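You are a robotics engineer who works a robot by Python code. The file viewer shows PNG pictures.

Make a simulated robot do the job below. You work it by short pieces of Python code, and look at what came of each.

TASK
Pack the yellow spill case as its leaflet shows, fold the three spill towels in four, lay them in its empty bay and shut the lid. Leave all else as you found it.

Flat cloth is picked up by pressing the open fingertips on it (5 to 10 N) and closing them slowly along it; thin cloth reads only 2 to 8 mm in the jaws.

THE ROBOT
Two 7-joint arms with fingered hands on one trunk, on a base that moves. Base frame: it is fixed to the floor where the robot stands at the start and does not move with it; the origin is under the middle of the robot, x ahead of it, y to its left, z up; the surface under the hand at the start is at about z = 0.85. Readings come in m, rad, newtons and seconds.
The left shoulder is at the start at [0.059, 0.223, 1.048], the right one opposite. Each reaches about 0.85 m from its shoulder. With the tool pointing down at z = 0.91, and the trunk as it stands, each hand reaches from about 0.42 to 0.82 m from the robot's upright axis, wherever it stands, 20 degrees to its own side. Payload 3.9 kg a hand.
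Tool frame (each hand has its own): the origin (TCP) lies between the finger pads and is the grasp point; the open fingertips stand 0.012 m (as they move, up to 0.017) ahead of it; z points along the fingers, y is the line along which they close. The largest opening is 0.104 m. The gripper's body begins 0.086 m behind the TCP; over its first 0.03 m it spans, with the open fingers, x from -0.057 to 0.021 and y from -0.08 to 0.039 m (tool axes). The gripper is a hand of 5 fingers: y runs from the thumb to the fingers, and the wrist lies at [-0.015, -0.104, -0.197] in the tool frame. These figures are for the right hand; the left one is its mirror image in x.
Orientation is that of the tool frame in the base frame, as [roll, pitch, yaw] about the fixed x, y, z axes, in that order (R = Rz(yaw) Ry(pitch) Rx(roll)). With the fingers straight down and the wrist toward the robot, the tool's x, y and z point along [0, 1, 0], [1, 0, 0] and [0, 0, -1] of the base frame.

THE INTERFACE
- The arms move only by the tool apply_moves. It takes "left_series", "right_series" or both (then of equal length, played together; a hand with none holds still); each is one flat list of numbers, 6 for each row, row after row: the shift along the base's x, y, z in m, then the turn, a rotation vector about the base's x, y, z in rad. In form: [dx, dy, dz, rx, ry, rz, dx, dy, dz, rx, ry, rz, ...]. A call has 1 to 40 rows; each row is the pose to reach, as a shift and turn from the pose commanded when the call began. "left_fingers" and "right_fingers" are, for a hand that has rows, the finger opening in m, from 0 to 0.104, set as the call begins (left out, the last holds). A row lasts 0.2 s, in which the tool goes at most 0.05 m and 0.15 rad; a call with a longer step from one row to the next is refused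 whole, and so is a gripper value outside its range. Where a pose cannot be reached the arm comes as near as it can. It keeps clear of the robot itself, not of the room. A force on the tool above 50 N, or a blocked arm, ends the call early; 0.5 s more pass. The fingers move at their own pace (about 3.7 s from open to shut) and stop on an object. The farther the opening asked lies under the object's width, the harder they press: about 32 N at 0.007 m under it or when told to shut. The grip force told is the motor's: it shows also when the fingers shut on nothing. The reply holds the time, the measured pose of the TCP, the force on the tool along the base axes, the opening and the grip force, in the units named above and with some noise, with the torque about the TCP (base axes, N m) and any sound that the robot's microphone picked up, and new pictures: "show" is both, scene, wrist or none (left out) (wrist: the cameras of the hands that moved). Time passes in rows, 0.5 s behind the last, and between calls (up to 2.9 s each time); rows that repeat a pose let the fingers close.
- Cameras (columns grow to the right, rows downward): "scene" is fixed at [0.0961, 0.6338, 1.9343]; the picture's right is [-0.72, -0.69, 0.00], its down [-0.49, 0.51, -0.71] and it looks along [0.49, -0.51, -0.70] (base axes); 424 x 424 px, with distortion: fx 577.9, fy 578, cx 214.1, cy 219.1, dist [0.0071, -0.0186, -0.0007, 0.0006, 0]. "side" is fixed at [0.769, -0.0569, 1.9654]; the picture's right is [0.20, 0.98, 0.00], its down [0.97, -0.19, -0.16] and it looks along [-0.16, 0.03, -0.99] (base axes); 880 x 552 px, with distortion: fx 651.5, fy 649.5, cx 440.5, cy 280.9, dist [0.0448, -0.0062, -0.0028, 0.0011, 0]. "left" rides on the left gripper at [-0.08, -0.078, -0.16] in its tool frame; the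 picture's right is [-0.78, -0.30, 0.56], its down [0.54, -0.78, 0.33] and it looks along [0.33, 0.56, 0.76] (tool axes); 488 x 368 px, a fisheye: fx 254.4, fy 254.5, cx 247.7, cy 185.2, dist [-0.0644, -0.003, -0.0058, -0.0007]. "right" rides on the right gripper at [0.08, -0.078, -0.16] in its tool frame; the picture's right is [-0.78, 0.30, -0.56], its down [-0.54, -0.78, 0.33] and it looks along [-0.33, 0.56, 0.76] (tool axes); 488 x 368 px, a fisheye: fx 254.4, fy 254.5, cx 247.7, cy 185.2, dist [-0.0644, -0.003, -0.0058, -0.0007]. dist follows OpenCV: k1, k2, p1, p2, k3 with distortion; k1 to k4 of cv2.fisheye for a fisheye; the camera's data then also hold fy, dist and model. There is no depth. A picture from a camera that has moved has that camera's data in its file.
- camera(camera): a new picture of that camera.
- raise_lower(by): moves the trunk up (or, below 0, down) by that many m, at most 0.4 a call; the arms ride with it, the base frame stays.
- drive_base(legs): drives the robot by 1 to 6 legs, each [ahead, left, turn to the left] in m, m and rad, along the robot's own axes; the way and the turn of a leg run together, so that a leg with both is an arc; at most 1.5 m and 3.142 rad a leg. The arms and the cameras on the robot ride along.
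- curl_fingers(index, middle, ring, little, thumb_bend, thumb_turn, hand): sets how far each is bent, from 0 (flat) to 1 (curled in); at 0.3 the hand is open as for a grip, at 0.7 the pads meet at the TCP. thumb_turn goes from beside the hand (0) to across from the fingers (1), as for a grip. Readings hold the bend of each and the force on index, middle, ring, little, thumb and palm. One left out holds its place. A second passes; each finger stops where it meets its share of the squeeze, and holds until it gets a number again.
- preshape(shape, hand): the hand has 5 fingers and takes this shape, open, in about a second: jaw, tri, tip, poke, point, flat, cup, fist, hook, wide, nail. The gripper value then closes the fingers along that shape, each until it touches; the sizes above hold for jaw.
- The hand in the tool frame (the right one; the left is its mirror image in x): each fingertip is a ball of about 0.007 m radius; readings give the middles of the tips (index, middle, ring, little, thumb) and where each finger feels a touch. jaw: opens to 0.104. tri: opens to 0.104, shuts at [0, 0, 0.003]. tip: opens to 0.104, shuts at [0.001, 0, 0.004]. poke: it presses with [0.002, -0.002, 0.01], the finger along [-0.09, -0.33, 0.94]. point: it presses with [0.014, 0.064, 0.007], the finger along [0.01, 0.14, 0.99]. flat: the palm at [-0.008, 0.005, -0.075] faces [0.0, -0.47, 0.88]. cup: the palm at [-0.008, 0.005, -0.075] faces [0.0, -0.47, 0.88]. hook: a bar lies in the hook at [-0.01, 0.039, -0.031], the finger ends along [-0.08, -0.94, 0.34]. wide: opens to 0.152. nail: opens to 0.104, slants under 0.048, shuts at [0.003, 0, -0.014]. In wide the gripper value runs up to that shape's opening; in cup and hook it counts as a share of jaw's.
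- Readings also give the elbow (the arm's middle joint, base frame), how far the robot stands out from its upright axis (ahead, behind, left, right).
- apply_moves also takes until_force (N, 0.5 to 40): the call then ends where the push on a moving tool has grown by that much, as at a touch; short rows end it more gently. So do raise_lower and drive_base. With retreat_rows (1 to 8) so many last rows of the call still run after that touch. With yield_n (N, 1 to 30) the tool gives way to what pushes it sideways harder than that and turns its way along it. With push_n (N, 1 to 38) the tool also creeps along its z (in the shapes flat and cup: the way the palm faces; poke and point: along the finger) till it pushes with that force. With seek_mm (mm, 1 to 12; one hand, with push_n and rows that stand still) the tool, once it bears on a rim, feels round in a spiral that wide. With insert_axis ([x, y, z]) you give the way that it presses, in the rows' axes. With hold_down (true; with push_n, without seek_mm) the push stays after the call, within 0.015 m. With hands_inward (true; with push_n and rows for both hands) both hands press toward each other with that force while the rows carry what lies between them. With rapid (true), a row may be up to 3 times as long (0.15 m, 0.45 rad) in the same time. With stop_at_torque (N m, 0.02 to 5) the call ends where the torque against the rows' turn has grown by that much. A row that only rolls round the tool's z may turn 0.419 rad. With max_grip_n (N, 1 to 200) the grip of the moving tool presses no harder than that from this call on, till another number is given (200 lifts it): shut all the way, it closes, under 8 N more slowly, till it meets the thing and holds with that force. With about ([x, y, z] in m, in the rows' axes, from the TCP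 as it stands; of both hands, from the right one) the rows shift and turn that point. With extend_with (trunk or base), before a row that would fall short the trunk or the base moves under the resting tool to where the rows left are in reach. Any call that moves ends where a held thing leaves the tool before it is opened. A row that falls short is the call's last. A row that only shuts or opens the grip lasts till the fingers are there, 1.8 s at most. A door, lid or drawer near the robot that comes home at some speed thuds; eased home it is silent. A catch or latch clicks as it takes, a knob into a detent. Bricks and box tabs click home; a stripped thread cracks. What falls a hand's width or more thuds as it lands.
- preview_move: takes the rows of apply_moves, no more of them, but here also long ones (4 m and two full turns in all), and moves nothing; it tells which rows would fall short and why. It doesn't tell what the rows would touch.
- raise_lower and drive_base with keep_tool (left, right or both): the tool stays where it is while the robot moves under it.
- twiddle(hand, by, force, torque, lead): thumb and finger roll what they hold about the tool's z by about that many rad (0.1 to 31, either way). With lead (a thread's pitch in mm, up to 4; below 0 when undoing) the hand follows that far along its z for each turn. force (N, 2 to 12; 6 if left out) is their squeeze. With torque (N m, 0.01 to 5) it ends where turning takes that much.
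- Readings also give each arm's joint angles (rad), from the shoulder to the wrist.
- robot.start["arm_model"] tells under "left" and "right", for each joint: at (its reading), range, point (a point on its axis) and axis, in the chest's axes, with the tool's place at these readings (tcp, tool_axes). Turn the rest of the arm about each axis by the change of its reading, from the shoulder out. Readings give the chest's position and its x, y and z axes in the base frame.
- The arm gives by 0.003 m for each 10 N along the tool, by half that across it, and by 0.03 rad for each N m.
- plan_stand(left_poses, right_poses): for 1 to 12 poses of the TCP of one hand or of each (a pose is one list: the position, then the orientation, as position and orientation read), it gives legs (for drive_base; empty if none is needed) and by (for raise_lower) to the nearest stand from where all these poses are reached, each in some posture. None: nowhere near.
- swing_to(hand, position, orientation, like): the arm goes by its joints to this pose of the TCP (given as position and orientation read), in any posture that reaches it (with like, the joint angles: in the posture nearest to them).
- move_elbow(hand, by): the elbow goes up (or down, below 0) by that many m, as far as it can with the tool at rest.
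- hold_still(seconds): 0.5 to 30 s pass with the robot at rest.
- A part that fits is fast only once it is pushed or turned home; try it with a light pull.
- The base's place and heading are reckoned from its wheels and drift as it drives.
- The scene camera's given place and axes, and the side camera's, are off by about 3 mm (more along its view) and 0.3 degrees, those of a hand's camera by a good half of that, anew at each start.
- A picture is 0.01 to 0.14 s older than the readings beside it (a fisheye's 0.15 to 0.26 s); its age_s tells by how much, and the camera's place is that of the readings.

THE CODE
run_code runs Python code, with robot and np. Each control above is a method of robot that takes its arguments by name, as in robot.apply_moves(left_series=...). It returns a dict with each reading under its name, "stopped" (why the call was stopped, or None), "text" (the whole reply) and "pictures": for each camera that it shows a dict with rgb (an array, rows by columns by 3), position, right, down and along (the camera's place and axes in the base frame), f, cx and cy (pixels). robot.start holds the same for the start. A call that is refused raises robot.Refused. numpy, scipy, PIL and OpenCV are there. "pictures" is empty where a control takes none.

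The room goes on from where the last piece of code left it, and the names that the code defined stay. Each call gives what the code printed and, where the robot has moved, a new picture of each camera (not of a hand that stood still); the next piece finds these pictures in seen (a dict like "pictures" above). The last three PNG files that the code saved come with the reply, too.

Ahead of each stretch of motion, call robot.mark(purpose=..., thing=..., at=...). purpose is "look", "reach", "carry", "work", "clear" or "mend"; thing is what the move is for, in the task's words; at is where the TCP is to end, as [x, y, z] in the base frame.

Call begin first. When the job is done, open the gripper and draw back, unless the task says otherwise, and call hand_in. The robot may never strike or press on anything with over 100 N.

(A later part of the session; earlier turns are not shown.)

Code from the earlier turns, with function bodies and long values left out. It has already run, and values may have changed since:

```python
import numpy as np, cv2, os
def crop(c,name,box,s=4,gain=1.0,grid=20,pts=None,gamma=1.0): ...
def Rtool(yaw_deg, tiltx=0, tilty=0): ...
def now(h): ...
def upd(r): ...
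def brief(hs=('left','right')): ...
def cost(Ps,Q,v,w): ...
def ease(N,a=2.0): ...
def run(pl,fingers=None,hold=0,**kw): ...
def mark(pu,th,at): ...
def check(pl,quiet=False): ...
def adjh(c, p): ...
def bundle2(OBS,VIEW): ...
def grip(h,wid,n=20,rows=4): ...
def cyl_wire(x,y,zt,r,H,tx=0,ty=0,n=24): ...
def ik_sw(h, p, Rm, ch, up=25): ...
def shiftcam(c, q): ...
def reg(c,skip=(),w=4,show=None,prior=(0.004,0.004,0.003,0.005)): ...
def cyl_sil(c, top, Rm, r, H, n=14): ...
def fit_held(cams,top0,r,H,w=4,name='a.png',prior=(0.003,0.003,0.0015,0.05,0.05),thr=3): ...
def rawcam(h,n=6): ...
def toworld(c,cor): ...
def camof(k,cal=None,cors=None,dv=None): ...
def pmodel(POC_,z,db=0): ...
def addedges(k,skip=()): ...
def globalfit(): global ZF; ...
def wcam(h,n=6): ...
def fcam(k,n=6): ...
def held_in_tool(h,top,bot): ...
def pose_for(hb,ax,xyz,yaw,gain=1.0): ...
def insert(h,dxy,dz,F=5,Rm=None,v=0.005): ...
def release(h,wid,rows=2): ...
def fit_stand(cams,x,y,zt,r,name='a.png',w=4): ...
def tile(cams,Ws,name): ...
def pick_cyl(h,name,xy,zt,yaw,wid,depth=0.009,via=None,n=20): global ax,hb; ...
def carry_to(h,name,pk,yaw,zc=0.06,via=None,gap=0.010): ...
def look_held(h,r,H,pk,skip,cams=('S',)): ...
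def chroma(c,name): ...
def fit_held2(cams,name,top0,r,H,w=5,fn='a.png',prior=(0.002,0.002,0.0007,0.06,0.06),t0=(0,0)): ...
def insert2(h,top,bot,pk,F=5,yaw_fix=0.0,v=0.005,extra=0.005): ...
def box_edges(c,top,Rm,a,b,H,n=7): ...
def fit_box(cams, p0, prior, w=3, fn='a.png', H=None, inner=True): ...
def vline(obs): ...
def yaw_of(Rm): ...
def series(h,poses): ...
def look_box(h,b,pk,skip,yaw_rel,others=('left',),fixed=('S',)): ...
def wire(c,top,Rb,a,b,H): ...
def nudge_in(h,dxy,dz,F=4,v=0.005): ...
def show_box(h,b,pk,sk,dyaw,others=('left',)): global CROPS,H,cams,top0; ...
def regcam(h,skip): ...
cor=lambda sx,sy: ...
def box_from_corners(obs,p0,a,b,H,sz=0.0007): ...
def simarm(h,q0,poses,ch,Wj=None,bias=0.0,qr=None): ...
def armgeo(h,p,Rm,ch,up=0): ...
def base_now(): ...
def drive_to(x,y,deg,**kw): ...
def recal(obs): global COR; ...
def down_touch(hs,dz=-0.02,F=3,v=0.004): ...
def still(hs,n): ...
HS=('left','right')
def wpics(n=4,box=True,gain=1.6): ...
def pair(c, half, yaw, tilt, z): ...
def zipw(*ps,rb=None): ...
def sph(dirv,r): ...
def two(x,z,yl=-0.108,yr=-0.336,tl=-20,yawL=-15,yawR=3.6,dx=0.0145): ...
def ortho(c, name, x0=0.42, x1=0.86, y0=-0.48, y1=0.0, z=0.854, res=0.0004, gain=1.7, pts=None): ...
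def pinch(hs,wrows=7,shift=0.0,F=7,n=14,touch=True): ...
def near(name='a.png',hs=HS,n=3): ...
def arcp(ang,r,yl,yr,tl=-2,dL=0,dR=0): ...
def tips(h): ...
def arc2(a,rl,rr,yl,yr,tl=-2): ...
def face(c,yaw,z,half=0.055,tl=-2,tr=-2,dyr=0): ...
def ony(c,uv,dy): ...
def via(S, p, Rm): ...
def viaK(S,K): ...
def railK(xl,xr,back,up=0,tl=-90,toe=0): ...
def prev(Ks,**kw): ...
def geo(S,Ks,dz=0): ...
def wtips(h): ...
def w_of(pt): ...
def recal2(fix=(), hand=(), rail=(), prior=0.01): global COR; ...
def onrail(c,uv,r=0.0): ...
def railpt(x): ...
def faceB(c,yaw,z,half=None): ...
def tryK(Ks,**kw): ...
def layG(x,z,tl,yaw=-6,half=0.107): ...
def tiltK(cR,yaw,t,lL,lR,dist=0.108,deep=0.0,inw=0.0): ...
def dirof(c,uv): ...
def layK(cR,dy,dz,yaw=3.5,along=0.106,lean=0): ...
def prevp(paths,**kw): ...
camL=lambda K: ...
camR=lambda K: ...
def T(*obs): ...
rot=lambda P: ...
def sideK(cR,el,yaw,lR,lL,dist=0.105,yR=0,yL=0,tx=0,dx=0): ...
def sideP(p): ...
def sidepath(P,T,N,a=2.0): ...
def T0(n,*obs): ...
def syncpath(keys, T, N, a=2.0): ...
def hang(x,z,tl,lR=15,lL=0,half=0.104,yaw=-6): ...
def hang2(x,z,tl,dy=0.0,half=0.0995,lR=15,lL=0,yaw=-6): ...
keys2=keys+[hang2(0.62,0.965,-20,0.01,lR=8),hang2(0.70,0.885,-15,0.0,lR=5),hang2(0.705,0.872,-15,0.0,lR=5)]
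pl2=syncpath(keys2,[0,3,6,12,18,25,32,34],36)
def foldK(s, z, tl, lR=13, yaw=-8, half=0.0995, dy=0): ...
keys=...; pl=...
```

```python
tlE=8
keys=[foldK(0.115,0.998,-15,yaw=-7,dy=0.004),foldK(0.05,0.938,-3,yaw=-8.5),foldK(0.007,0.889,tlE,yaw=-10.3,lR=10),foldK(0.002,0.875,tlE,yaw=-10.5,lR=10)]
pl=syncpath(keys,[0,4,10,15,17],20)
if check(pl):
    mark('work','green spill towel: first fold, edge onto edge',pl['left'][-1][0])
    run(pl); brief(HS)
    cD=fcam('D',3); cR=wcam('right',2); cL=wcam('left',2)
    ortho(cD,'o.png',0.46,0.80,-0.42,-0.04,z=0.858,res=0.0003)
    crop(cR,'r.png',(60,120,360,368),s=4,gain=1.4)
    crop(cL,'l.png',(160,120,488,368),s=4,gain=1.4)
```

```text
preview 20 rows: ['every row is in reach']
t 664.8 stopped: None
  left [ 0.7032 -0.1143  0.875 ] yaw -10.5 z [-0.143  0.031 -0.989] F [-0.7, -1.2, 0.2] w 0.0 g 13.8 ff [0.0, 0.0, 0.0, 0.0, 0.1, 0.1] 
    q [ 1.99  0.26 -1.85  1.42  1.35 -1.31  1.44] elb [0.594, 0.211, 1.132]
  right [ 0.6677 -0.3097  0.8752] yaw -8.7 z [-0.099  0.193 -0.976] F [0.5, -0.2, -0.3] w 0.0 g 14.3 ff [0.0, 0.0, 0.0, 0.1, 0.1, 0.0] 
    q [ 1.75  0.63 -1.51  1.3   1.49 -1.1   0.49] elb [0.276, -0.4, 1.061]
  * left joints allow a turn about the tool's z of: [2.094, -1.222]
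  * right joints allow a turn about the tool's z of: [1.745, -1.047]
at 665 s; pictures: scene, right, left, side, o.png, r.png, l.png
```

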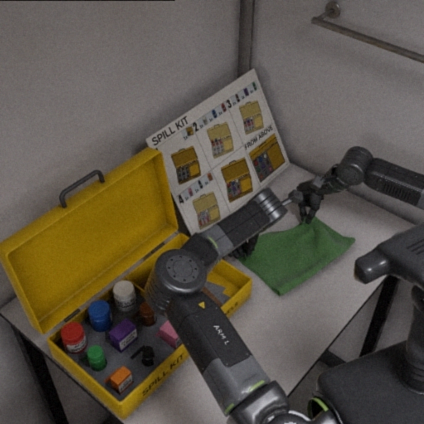

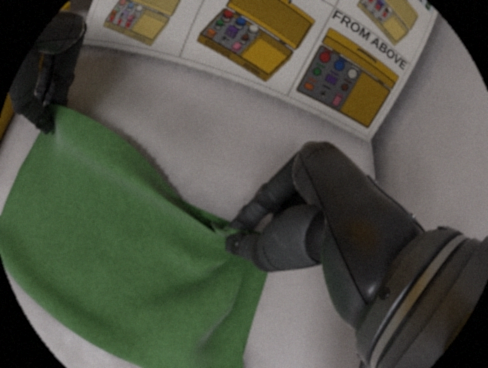

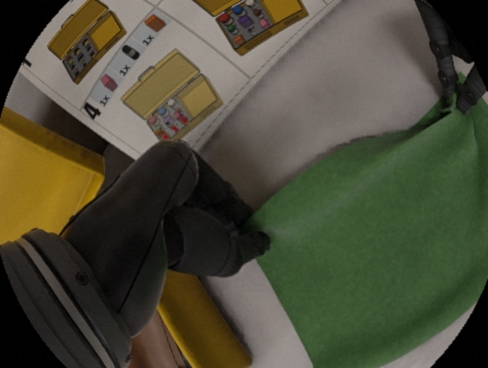

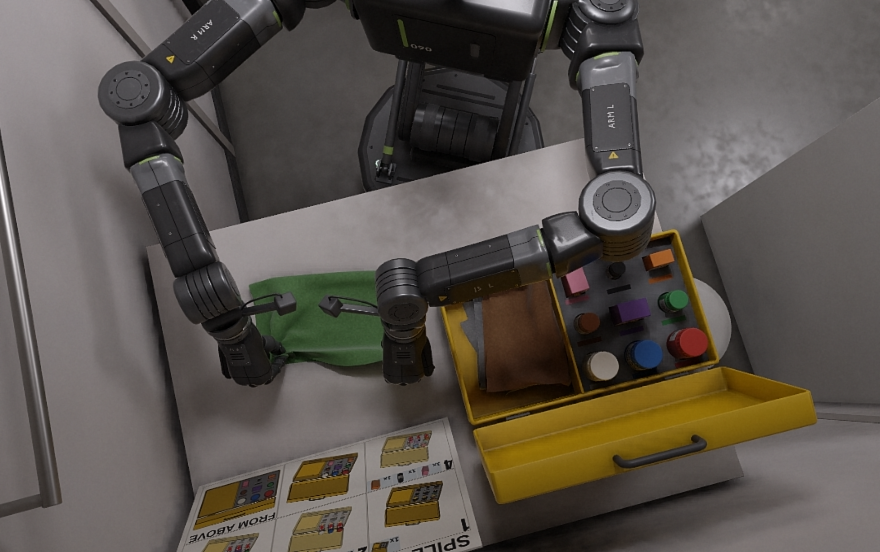

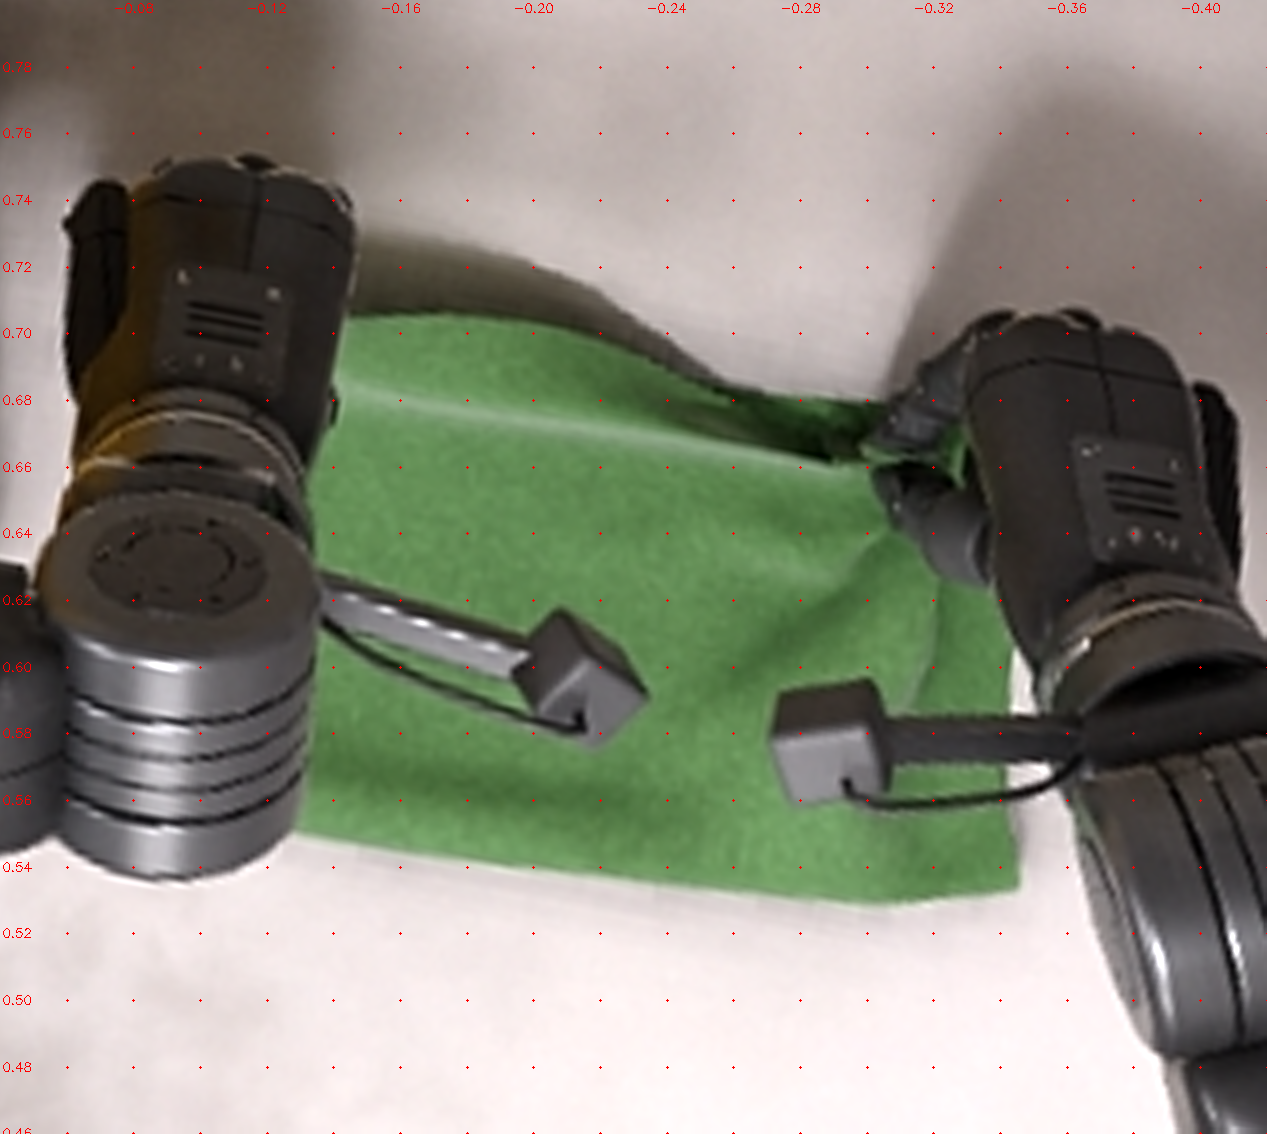

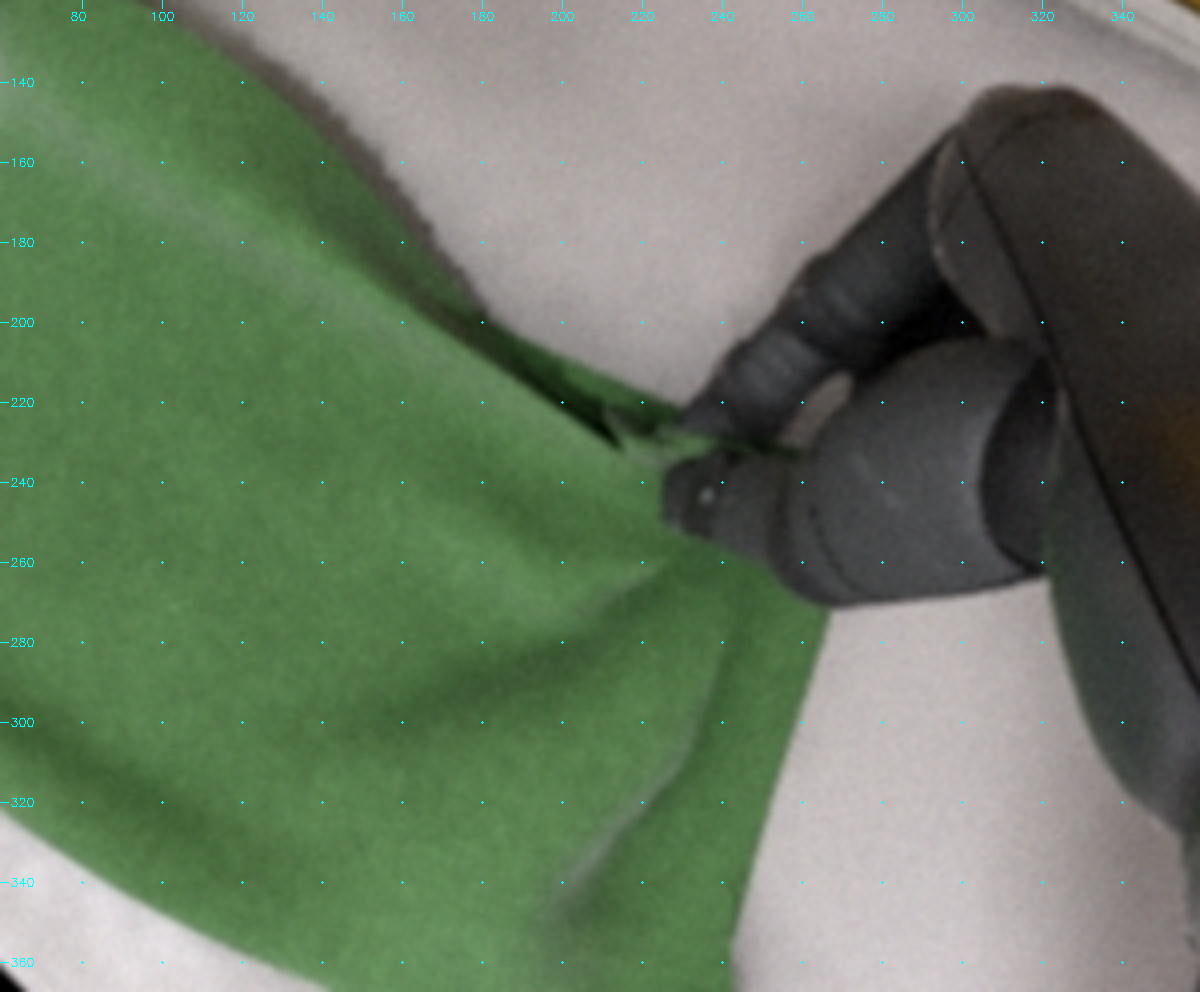

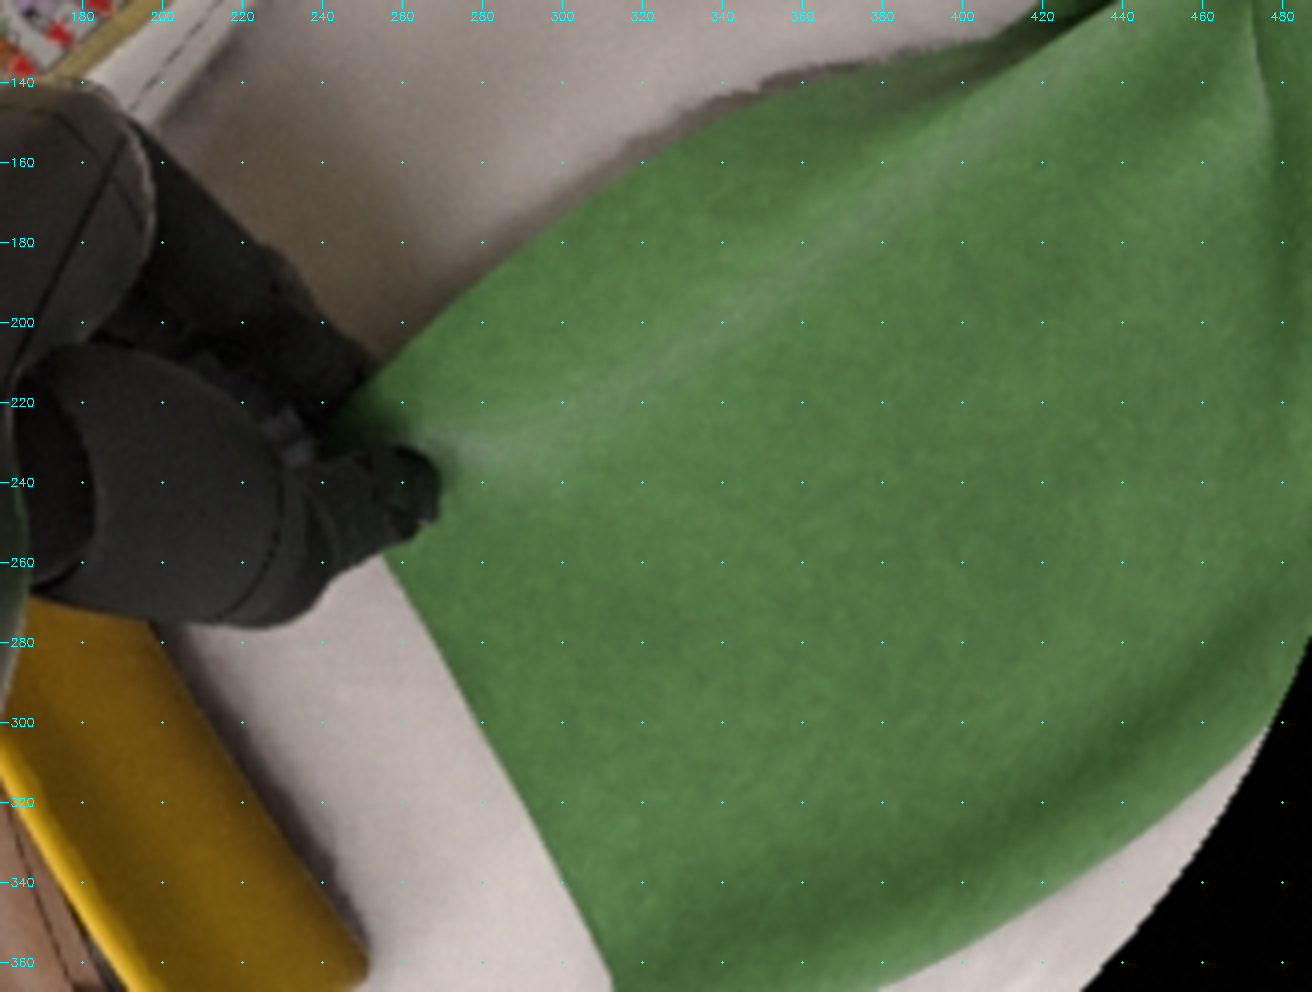

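```python
p,Rm=now('right'); tgt=np.array([0.666,-0.350,0.874])
mark('work','green spill towel: smooth the gathered corner out',tgt)
rows=[(p,Rm)]*2+[(p+(tgt-p)*(i+1)/10,Rm) for i in range(10)]
run({'right':rows},{'right':0.0},max_grip_n=1,until_force=3.5); brief(HS)
cD=fcam('D',2); cR=wcam('right',2); cL=wcam('left',2)
ortho(cD,'o.png',0.46,0.80,-0.42,-0.04,z=0.858,res=0.0003)
crop(cR,'r.png',(60,120,360,368),s=4,gain=1.4)
crop(cL,'l.png',(300,0,488,200),s=5,gain=1.4)
```

```text
t 667.1 stopped: stopped in row 9 (right hand): the force on the tool changed by as much as was asked; the commanded pose now lies on the row's line, as far along as the tool got
  left [ 0.7027 -0.1158  0.8748] yaw -10.5 z [-0.143  0.031 -0.989] F [-0.6, -0.8, 0.4] w 0.0 g 14.0 ff [0.0, 0.0, 0.0, 0.0, 0.1, 0.1] 
    q [ 1.99  0.26 -1.85  1.41  1.35 -1.31  1.44] elb [0.594, 0.21, 1.132]
  right [ 0.6667 -0.3297  0.8741] yaw -8.7 z [-0.1    0.193 -0.976] F [0.4, -0.1, -0.7] w 0.0 g 0.3 ff [0.0, 0.1, 0.0, 0.0, 0.1, 0.0] 
    q [ 1.74  0.64 -1.5   1.26  1.5  -1.1   0.43] elb [0.273, -0.402, 1.058]
  * right joints allow a turn about the tool's z of: [1.745, -1.047]
  * stopped in row 9 (right hand): the force on the tool changed by as much as was asked; the commanded pose now lies on the row's line, as far along as the tool got
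at 667 s; pictures: scene, right, side, o.png, r.png, l.png
```

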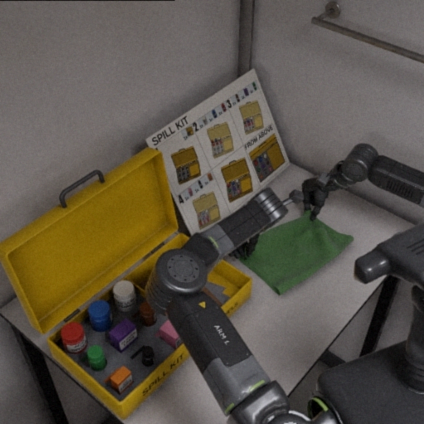

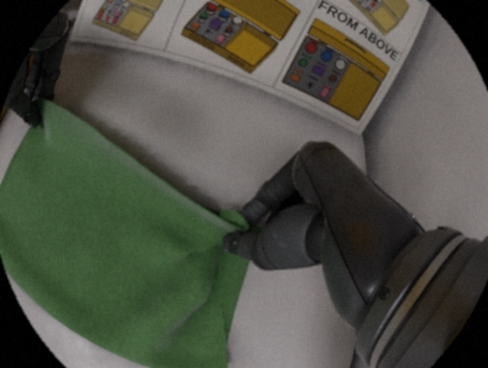

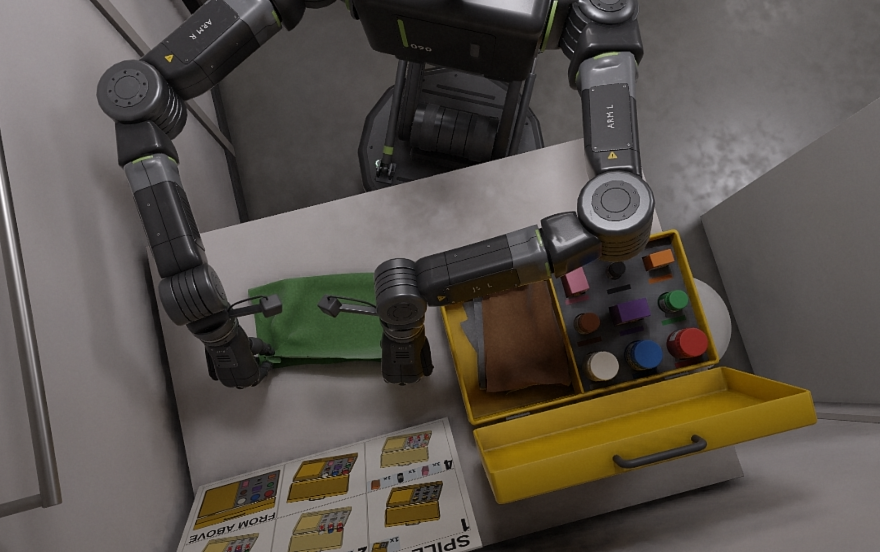

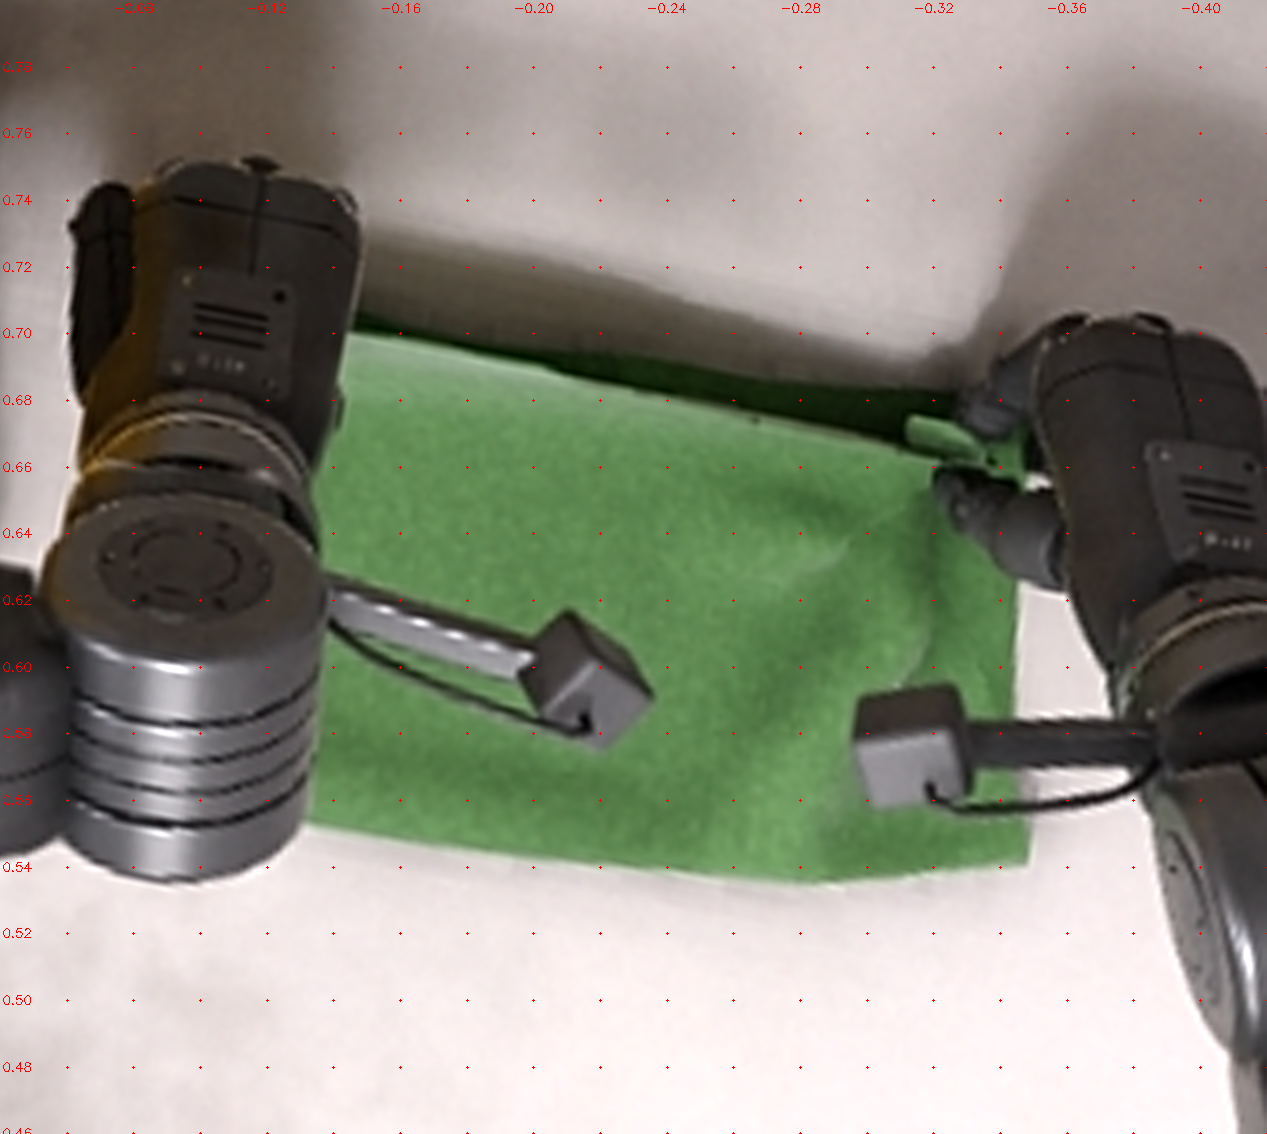

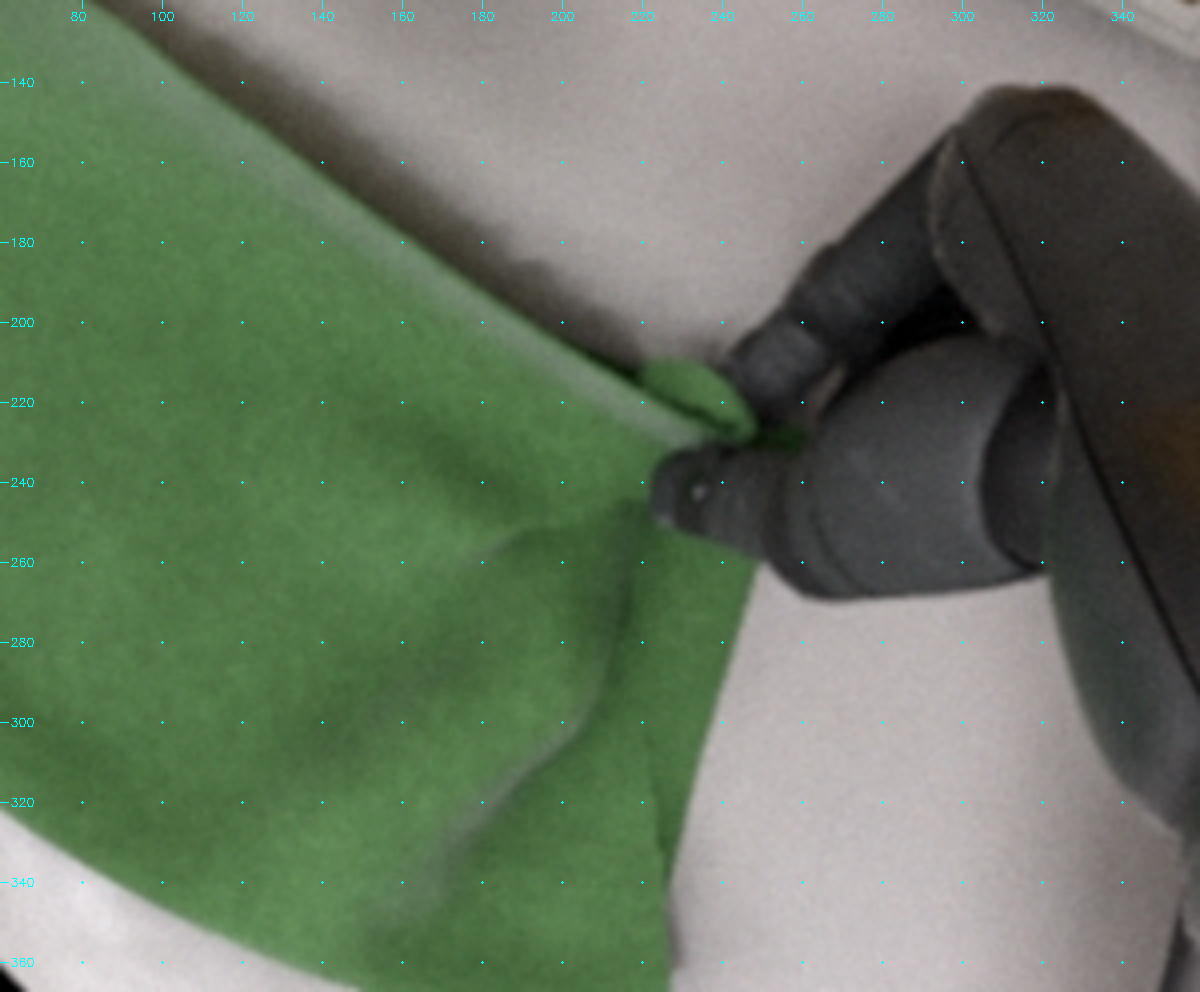

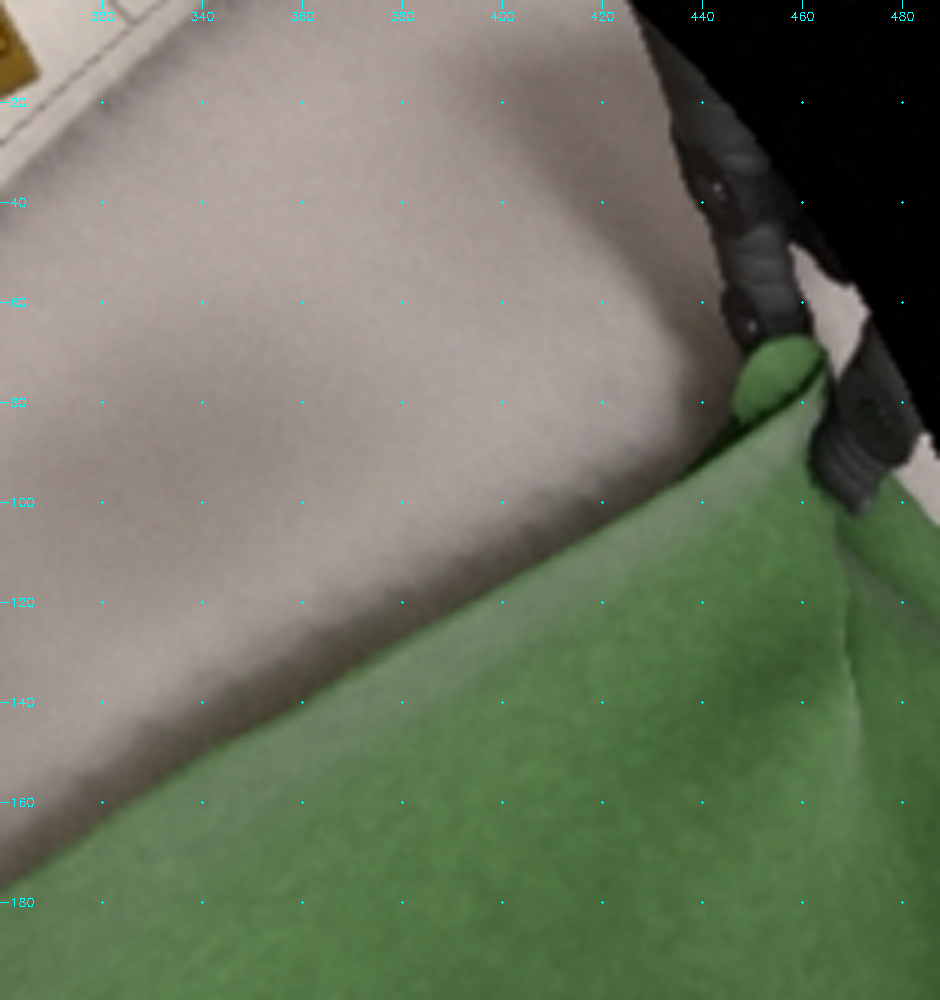

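```python
pR,RR=now('right'); pL,RL_=now('left')
mark('clear','green spill towel',pR+[0,-0.02,0.06])
pl={'right':[(pR,RR)]*4+[(pR+np.array([0.0,-0.025,0.06])*s,RR) for s in ease(6,2.0)],
    'left':[(pL,RL_)]*4+[(pL+np.array([0.0,0.01,0.06])*s,RL_) for s in ease(6,2.0)]}
run(pl,{'right':0.035,'left':0.03},max_grip_n=14); brief(HS)
cD=fcam('D',3); cR=wcam('right',3); cL=wcam('left',3); cS=fcam('S',3)
ortho(cD,'o.png',0.46,0.80,-0.42,-0.04,z=0.858,res=0.0003)
ortho(cR,'r.png',0.46,0.80,-0.42,-0.04,z=0.858,res=0.0003)
ortho(cL,'l.png',0.46,0.80,-0.42,-0.04,z=0.858,res=0.0003)
```

```text
t 670.4 stopped: None
  left [ 0.7026 -0.1052  0.9345] yaw -10.5 z [-0.143  0.031 -0.989] F [-0.7, -0.4, 0.2] w 0.0307 g 0.0 ff [0.1, 0.0, 0.0, 0.0, 0.0, 0.1] 
    q [ 2.07  0.29 -1.78  1.42  1.41 -1.4   1.37] elb [0.589, 0.223, 1.157]
  right [ 0.6665 -0.3547  0.9342] yaw -8.7 z [-0.105  0.201 -0.974] F [0.1, -1.0, -0.6] w 0.0345 g 0.1 ff [0.1, 0.0, 0.0, 0.1, 0.1, 0.0] 
    q [ 1.82  0.62 -1.43  1.14  1.57 -1.23  0.32] elb [0.276, -0.399, 1.081]
  * left joints allow a turn about the tool's z of: [2.094, -1.222]
  * right joints allow a turn about the tool's z of: [1.571, -0.873]
at 670 s; pictures: scene, right, left, side, o.png, r.png, l.png
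```

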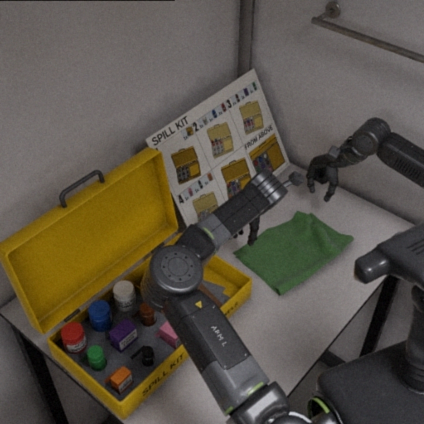

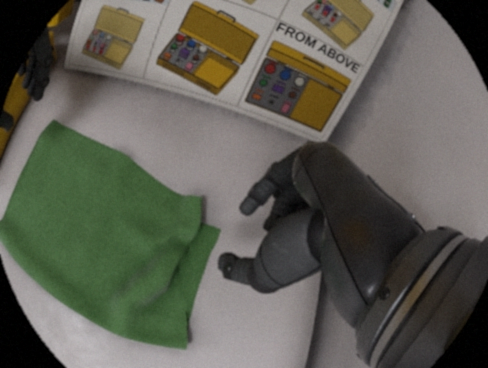

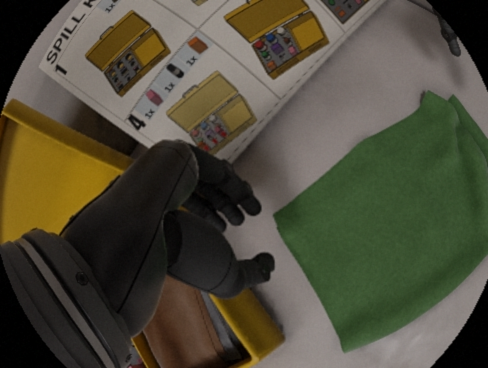

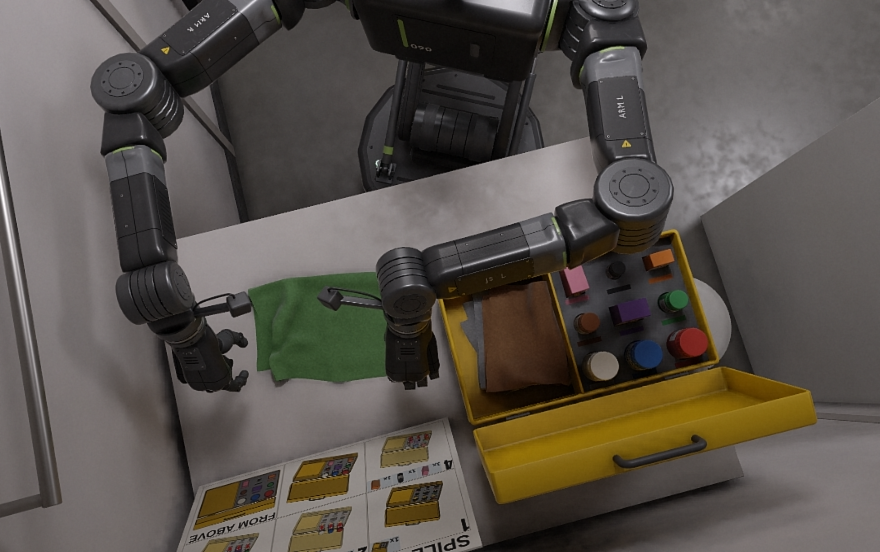

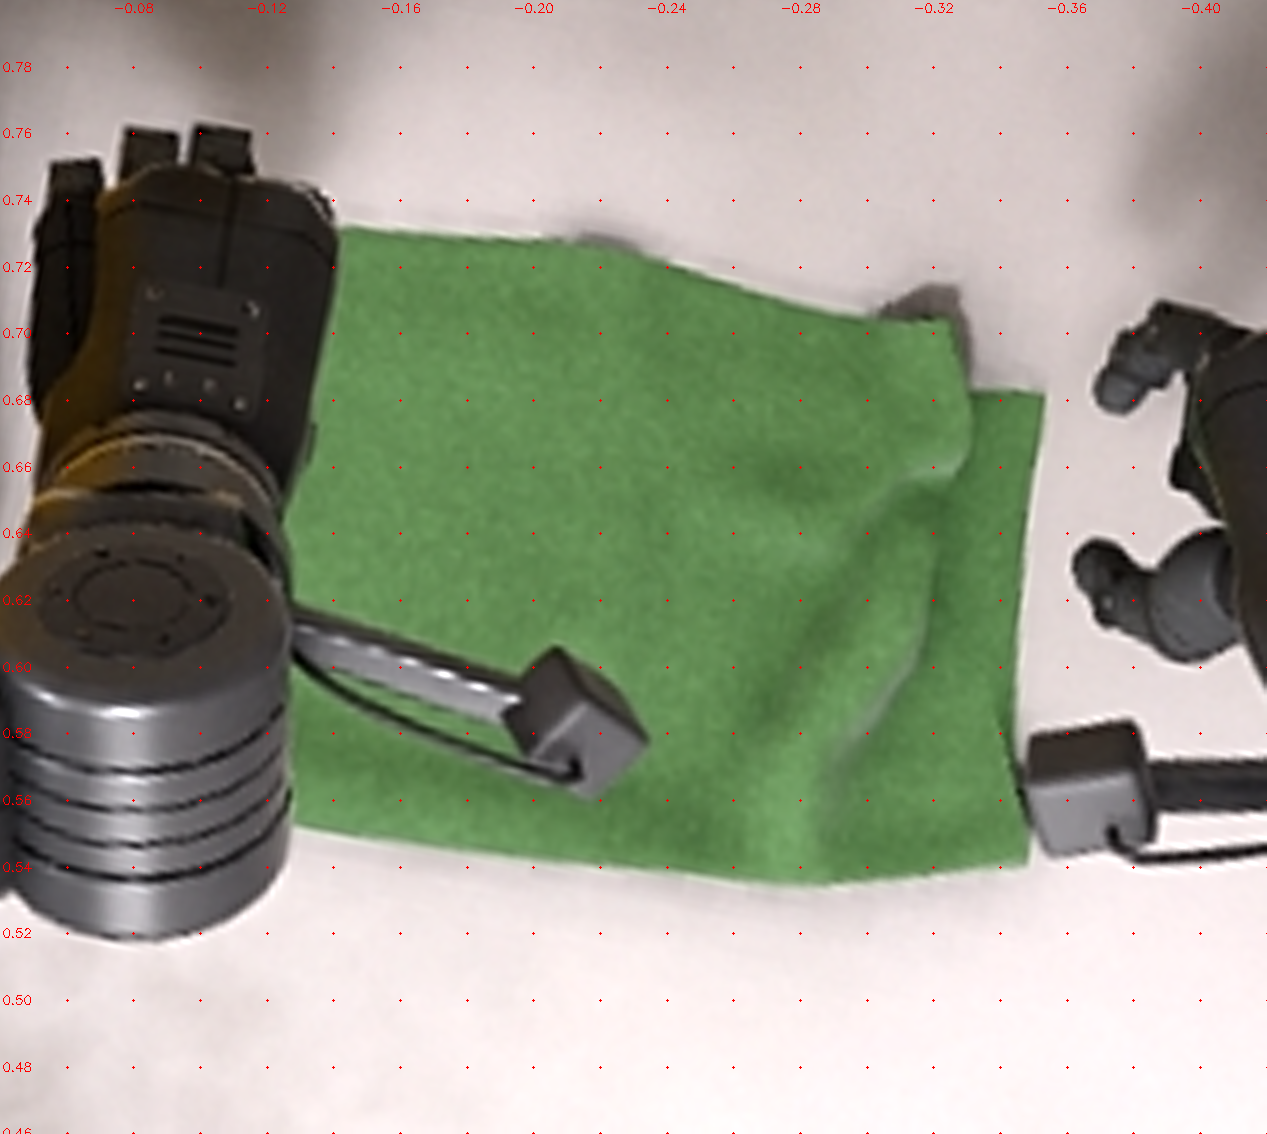

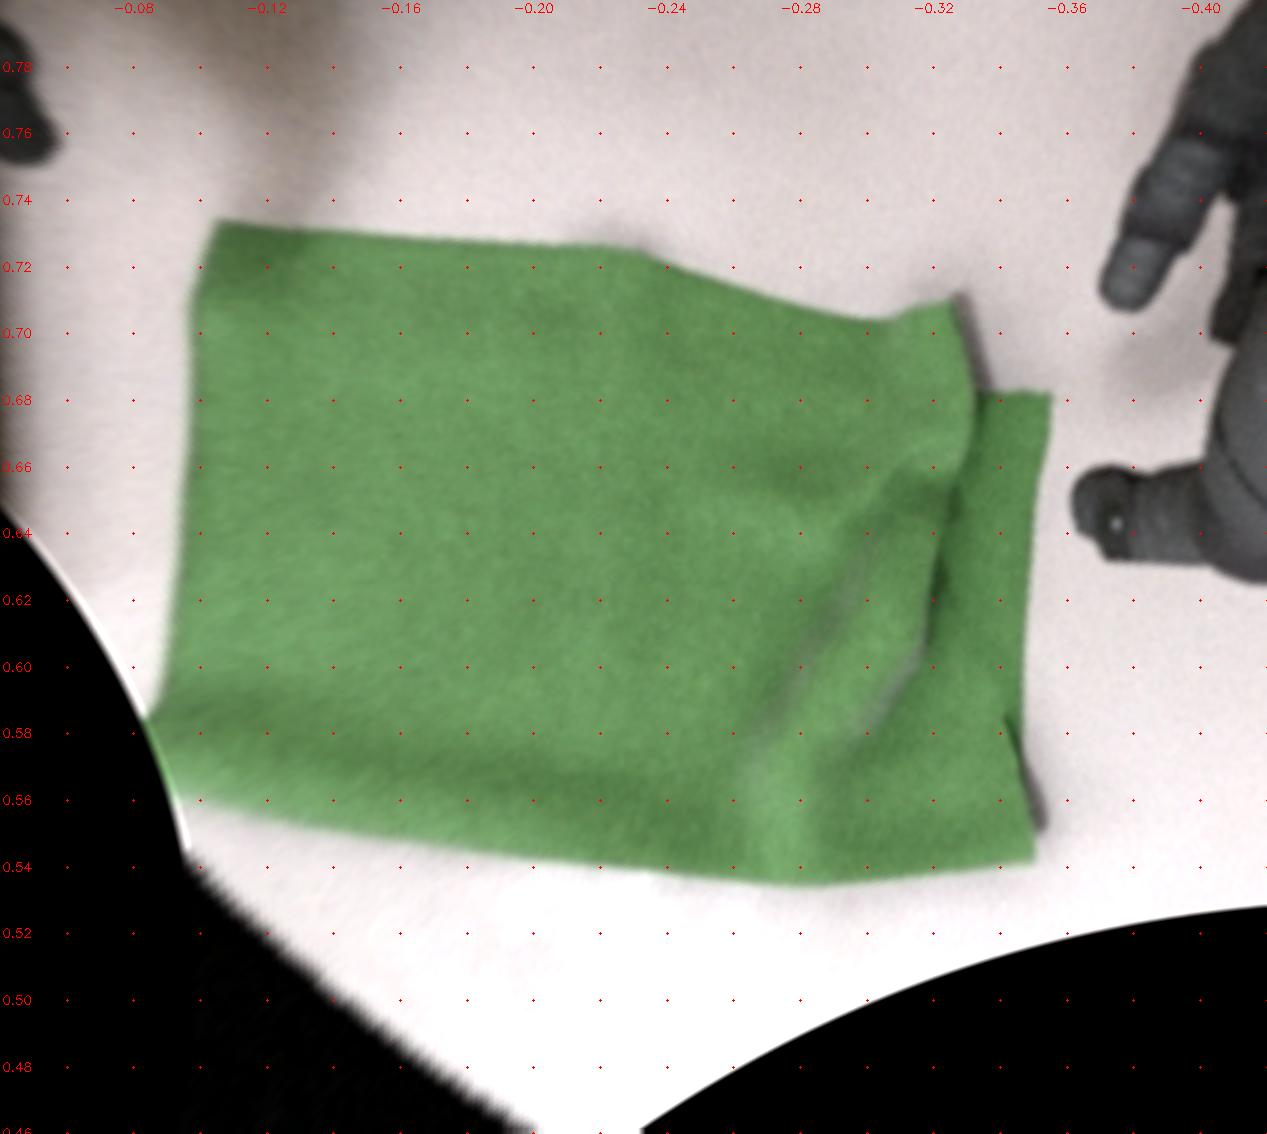

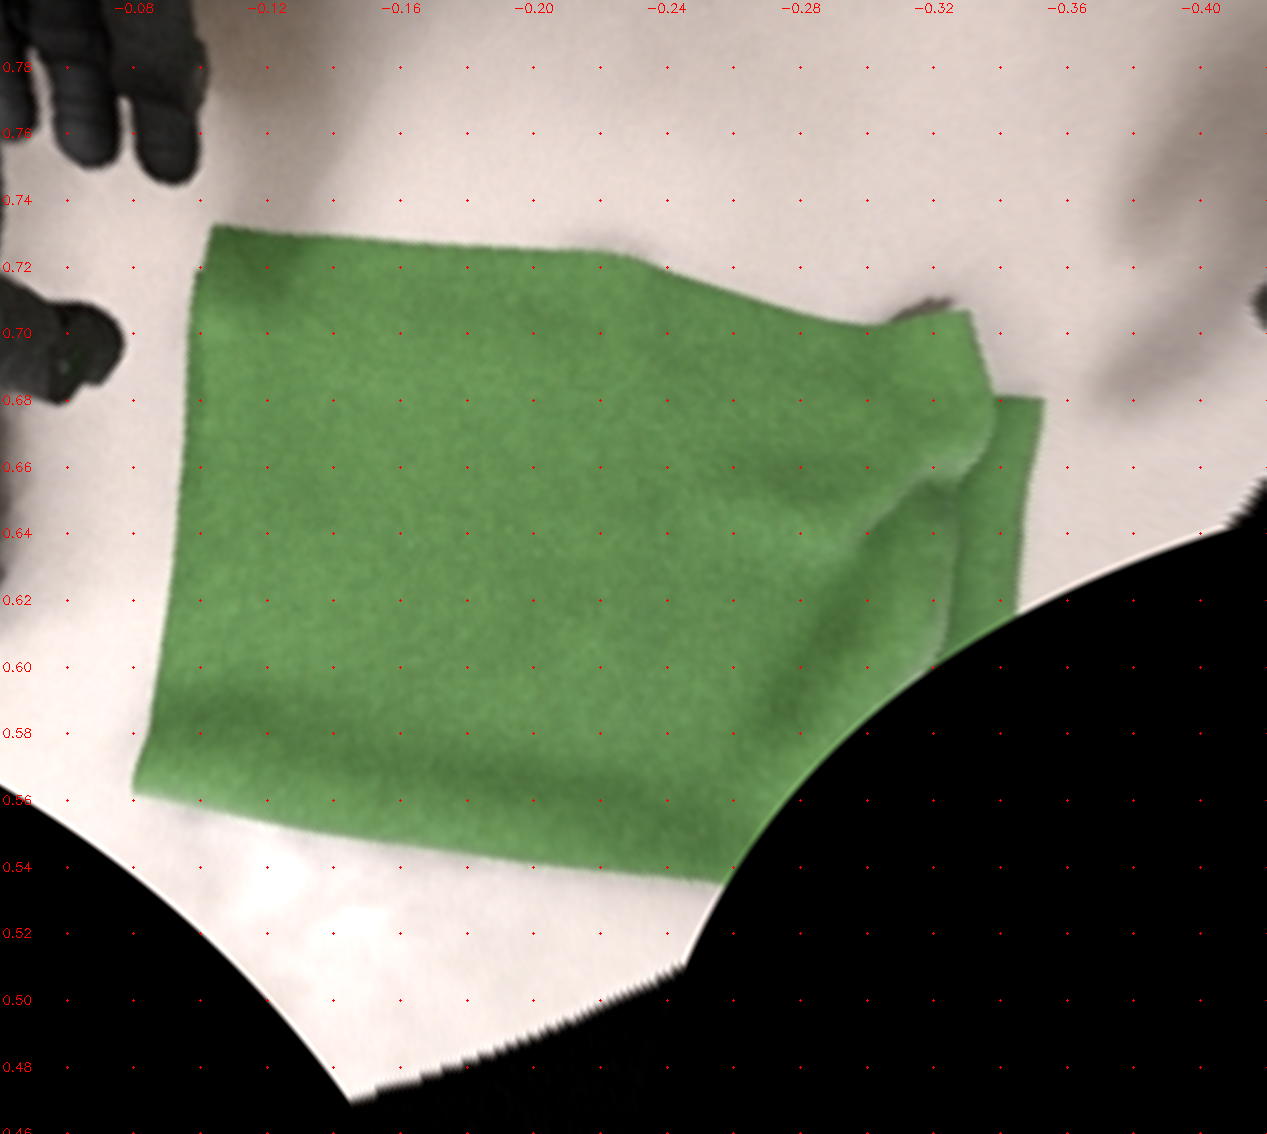

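```python
cD=fcam('D',8); cR=wcam('right',8); cL=wcam('left',8); cS=fcam('S',10)
crop(cR,'r.png',(90,170,240,360),s=6,gain=1.9,grid=10)
crop(cS,'s.png',(270,200,365,275),s=12,gain=2.0,grid=10)
crop(cL,'l.png',(380,70,488,200),s=8,gain=2.0,grid=10)
```

```text
at 670 s; pictures: r.png, s.png, l.png
```

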